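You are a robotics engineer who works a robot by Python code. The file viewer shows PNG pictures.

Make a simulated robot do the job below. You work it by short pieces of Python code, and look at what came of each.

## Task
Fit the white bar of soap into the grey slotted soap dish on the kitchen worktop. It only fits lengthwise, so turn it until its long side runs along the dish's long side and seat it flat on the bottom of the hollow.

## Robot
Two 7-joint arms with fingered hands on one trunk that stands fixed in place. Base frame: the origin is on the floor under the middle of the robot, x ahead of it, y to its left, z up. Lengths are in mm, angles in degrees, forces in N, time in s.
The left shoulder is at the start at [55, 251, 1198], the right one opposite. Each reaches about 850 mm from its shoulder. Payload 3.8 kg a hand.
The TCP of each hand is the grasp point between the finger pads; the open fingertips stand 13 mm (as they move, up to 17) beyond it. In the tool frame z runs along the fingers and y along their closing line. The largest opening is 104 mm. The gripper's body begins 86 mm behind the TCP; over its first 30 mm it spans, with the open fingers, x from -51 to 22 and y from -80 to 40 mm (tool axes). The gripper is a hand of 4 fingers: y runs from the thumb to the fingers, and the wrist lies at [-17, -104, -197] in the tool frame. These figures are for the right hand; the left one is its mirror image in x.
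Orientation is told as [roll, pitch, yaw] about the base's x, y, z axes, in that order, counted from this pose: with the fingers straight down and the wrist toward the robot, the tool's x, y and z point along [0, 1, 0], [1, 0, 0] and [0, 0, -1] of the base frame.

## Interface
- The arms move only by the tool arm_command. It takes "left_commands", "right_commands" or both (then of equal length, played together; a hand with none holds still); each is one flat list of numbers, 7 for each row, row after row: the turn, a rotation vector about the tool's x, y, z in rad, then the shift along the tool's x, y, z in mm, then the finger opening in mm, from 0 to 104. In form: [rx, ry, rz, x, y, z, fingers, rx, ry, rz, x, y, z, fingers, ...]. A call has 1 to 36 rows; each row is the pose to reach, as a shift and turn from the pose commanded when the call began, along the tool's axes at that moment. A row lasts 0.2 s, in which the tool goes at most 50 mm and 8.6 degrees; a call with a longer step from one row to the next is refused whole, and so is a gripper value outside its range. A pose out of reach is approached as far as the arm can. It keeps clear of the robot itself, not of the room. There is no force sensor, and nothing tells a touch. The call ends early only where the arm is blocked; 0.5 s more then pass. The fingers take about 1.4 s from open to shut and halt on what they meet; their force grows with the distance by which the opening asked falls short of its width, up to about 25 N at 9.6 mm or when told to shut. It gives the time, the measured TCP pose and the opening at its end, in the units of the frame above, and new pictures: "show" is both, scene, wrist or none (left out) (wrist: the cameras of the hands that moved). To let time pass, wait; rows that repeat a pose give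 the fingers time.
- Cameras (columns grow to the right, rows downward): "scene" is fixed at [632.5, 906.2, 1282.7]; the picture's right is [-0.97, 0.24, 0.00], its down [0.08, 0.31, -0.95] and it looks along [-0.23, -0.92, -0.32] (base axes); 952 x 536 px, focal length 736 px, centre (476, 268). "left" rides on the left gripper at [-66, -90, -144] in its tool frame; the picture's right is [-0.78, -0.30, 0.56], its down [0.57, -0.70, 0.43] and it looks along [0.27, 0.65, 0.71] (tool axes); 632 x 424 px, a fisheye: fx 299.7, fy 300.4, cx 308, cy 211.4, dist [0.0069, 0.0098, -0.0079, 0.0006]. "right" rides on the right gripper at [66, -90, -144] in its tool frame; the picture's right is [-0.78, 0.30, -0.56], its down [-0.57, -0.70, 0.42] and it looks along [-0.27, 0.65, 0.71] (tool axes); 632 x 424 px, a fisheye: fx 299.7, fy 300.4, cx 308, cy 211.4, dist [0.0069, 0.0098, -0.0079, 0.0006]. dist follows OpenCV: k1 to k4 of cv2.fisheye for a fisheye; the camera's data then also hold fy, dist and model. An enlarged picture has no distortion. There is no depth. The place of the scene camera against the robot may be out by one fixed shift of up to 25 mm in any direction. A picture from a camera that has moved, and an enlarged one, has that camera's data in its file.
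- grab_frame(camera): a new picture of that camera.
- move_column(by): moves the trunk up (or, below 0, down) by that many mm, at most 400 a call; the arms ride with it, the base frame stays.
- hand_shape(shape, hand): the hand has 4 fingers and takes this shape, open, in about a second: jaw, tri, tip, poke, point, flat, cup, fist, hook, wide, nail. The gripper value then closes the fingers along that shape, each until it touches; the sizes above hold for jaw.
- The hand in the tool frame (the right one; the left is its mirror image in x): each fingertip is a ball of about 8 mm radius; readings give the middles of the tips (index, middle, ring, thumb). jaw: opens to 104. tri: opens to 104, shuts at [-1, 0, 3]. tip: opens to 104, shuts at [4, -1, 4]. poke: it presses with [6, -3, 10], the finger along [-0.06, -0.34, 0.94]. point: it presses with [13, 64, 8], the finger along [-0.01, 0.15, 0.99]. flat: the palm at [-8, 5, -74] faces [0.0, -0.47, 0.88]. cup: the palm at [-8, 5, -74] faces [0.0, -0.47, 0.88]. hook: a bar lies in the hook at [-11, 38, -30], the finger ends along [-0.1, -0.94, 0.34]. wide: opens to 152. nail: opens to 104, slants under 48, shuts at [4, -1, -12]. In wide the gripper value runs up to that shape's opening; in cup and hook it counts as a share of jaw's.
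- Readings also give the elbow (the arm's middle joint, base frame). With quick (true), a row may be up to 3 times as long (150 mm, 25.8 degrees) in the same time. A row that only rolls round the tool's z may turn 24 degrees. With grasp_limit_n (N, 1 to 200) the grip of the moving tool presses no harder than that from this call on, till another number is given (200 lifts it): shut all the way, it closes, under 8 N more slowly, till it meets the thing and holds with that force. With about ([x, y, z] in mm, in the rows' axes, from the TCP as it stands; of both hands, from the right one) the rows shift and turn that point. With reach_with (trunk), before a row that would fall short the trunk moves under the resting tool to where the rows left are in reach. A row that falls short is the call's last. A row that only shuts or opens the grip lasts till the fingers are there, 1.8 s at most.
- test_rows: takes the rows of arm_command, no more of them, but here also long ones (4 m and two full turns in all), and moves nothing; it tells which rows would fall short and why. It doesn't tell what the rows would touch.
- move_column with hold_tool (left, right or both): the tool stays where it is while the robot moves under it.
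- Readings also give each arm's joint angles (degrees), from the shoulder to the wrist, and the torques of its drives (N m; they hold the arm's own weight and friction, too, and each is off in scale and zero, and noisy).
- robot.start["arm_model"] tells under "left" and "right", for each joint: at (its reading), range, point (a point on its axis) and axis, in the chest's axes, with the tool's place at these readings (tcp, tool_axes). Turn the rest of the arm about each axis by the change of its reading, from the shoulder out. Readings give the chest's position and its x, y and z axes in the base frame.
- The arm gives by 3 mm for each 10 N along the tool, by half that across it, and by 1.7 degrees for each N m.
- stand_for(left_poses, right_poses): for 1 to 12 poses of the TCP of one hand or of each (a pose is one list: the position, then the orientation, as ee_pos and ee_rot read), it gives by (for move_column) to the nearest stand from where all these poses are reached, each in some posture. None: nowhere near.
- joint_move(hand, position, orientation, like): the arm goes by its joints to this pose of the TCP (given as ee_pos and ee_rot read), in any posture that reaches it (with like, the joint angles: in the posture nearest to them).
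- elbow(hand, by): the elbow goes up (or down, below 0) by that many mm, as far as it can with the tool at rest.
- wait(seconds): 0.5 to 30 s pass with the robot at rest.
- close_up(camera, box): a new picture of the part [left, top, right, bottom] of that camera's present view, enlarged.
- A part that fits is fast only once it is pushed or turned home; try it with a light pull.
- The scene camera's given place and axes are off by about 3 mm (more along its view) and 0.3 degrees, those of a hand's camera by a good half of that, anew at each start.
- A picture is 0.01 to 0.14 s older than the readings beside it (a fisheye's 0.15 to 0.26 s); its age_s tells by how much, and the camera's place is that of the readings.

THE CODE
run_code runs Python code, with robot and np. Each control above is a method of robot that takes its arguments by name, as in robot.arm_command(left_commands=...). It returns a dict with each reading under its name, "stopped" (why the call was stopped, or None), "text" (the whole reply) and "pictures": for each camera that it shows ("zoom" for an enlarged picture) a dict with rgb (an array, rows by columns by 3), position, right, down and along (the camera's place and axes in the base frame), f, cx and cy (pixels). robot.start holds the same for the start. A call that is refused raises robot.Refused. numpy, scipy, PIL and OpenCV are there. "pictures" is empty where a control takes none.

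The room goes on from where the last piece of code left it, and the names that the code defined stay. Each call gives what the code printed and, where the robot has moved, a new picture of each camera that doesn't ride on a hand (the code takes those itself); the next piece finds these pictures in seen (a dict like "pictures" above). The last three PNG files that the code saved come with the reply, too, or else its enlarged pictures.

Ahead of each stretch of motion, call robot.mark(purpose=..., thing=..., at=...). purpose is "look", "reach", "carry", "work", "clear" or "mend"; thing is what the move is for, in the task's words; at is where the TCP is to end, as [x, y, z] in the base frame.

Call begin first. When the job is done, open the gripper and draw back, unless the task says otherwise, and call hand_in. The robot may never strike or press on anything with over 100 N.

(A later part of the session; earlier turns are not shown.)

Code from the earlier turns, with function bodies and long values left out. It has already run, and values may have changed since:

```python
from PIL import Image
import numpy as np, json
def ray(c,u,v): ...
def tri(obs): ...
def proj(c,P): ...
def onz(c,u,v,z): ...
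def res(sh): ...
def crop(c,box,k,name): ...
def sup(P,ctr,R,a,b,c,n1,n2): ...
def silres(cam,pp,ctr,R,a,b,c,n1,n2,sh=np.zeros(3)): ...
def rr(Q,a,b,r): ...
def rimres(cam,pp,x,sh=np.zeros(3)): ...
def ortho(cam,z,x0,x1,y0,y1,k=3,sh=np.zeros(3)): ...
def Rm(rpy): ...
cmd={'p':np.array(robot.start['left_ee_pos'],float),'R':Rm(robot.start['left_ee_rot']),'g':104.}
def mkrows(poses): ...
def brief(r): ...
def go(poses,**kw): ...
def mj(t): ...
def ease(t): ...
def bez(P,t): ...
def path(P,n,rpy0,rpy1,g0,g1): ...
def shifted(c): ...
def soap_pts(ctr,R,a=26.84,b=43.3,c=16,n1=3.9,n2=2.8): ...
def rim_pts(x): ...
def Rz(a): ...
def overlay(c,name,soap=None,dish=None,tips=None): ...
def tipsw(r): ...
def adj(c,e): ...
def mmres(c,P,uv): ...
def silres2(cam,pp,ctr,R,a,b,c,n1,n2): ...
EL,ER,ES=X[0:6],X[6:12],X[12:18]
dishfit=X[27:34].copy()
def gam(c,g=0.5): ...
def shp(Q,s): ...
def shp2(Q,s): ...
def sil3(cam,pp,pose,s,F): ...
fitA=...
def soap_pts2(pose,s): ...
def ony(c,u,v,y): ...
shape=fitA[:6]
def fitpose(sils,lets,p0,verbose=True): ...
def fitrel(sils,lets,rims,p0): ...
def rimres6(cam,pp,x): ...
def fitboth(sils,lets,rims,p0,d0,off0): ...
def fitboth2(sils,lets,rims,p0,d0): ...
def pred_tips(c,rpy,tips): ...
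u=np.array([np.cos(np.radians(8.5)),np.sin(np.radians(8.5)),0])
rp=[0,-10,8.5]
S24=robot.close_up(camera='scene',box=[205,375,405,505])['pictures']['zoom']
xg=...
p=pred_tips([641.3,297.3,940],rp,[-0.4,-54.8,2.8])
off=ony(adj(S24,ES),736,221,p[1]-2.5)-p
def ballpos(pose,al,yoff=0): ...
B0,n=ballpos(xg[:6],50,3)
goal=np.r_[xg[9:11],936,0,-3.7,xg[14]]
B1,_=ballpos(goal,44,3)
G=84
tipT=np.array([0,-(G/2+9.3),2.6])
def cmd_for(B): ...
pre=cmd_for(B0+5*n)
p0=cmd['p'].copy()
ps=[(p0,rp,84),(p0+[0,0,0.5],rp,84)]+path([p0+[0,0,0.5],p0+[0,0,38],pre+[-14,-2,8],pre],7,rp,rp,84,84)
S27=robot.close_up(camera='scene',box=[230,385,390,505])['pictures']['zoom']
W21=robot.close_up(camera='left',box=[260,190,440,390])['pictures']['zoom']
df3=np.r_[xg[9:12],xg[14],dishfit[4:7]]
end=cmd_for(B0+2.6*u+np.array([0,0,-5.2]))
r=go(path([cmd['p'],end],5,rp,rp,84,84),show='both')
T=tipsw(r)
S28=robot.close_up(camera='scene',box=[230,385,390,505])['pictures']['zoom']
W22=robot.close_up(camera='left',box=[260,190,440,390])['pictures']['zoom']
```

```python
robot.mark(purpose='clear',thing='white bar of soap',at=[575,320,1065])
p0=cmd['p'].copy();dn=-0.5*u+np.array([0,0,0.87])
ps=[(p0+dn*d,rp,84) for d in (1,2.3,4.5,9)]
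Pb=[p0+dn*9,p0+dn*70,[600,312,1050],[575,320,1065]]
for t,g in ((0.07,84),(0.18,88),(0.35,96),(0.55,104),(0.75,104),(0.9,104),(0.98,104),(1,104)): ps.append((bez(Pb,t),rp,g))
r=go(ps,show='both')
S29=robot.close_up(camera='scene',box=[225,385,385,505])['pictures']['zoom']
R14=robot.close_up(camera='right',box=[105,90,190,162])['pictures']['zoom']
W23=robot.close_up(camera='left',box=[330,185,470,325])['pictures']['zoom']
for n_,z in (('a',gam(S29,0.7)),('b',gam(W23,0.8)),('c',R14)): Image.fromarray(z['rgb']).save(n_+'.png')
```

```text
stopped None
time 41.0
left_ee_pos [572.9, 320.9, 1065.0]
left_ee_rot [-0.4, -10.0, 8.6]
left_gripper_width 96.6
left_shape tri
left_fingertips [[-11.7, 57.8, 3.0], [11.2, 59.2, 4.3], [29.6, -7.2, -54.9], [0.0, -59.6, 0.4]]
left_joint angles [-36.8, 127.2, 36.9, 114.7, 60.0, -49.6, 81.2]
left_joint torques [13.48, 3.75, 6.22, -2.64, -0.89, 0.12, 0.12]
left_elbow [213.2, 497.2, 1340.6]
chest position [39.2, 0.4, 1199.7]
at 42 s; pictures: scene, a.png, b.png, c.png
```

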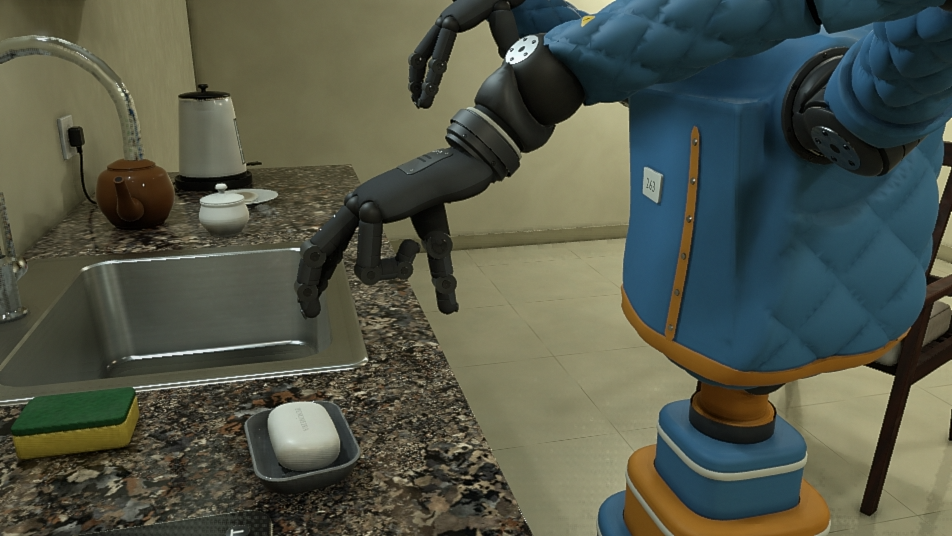

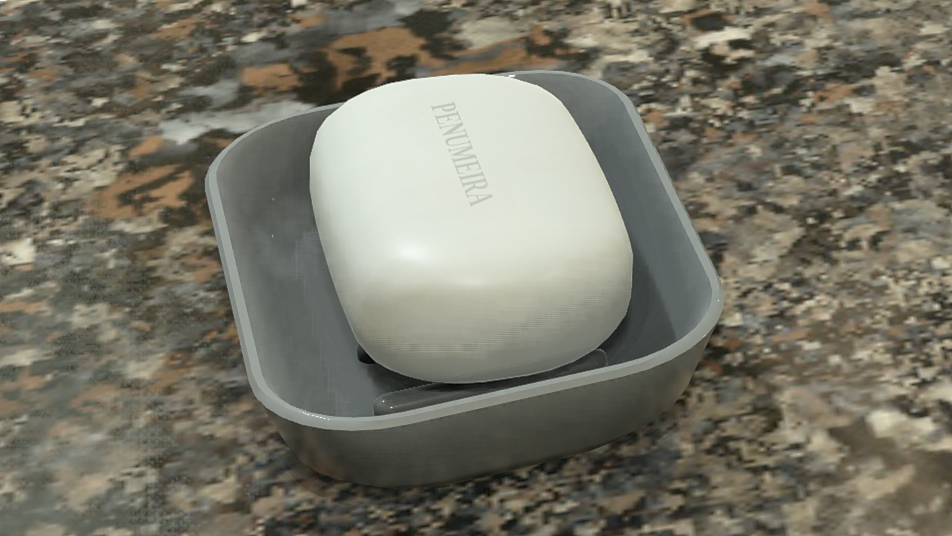

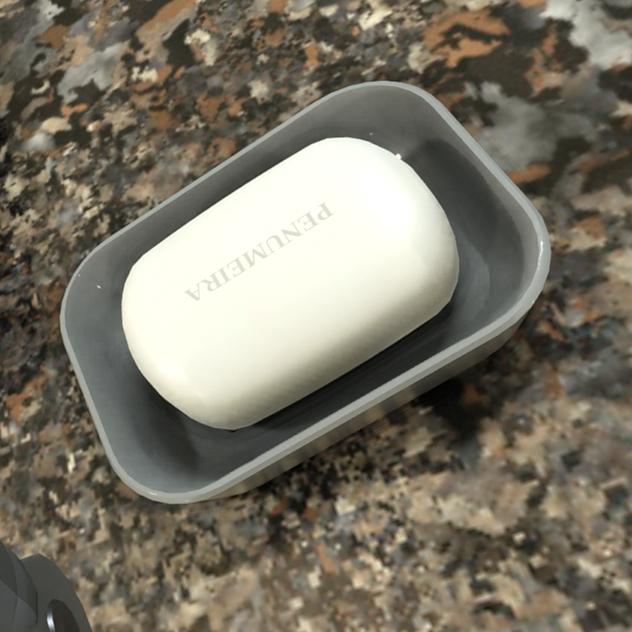

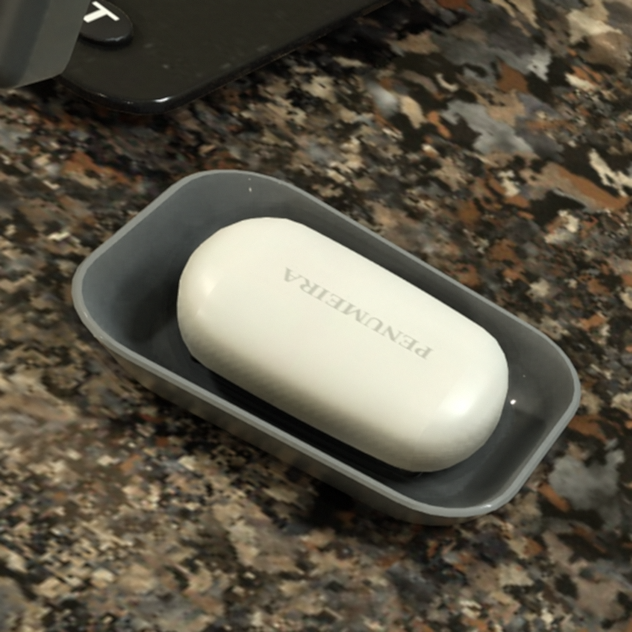

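```python
s29=[(310,170),(314,138),(327,117),(355,96),(400,82),(450,74),(500,75),(535,84),(560,103),(585,140),(610,190),(628,235),(633,265),(630,305),(615,333),(585,355),(540,372),(490,381),(440,383),(400,374),(370,357),(352,325),(332,275),(316,220)]
ds29=[(205,185),(212,160),(235,139),(275,120),(330,105),(540,70),(580,73),(615,86),(632,104),(670,180),(708,255),(723,295),(714,325),(685,350),(640,367),(520,396),(400,425),(340,431),(295,423),(263,405),(250,380),(228,290),(209,210)]
r14=[(177,305),(182,272),(200,245),(228,224),(260,217),(290,220),(340,247),(400,280),(460,312),(492,336),(507,365),(508,395),(496,430),(470,457),(440,470),(415,472),(390,465),(330,435),(270,402),(215,371),(188,345)]
dr14=[(72,292),(79,268),(122,225),(172,184),(197,173),(228,170),(265,176),(300,192),(400,250),(530,325),(560,348),(577,378),(580,400),(570,422),(540,465),(515,499),(490,514),(455,518),(420,513),(385,497),(290,444),(190,388),(112,347),(85,324)]
xe=fitboth2([('S',S29,s29),('R',R14,r14)],[(0,'S',S29,(492,195)),(1,'S',S29,(453,102)),(2,'S',S29,(432,108)),(0,'R',R14,(283,280)),(1,'R',R14,(423,359)),(2,'R',R14,(433,349))],[('R',R14,dr14),('S',S29,ds29)],[644,295,935,0,-3,9],[646,295,934,0,0,9])
print('dish at start',dishfit[:4].round(1),'soap at start',fitA[6:12].round(1))
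```

```text
soap [644.3 293.9 935.9  -0.3  -4.4   9.1] off [ 0. -0.  0.] [ 0.7  0.9 -0.4] dish [646.7 295.2 934.5   0.1   0.3   8.7] 0.48
soap in dish [-2.6 -1.   1.5]
dish at start [650.5 295.6 934.2   9.5] soap at start [505.3 295.2 926.   -0.2  -3.7   0.5]
at 42 s; pictures: none, as the robot has not moved
```

Request:
hand_in()

```text
Handed in.
```

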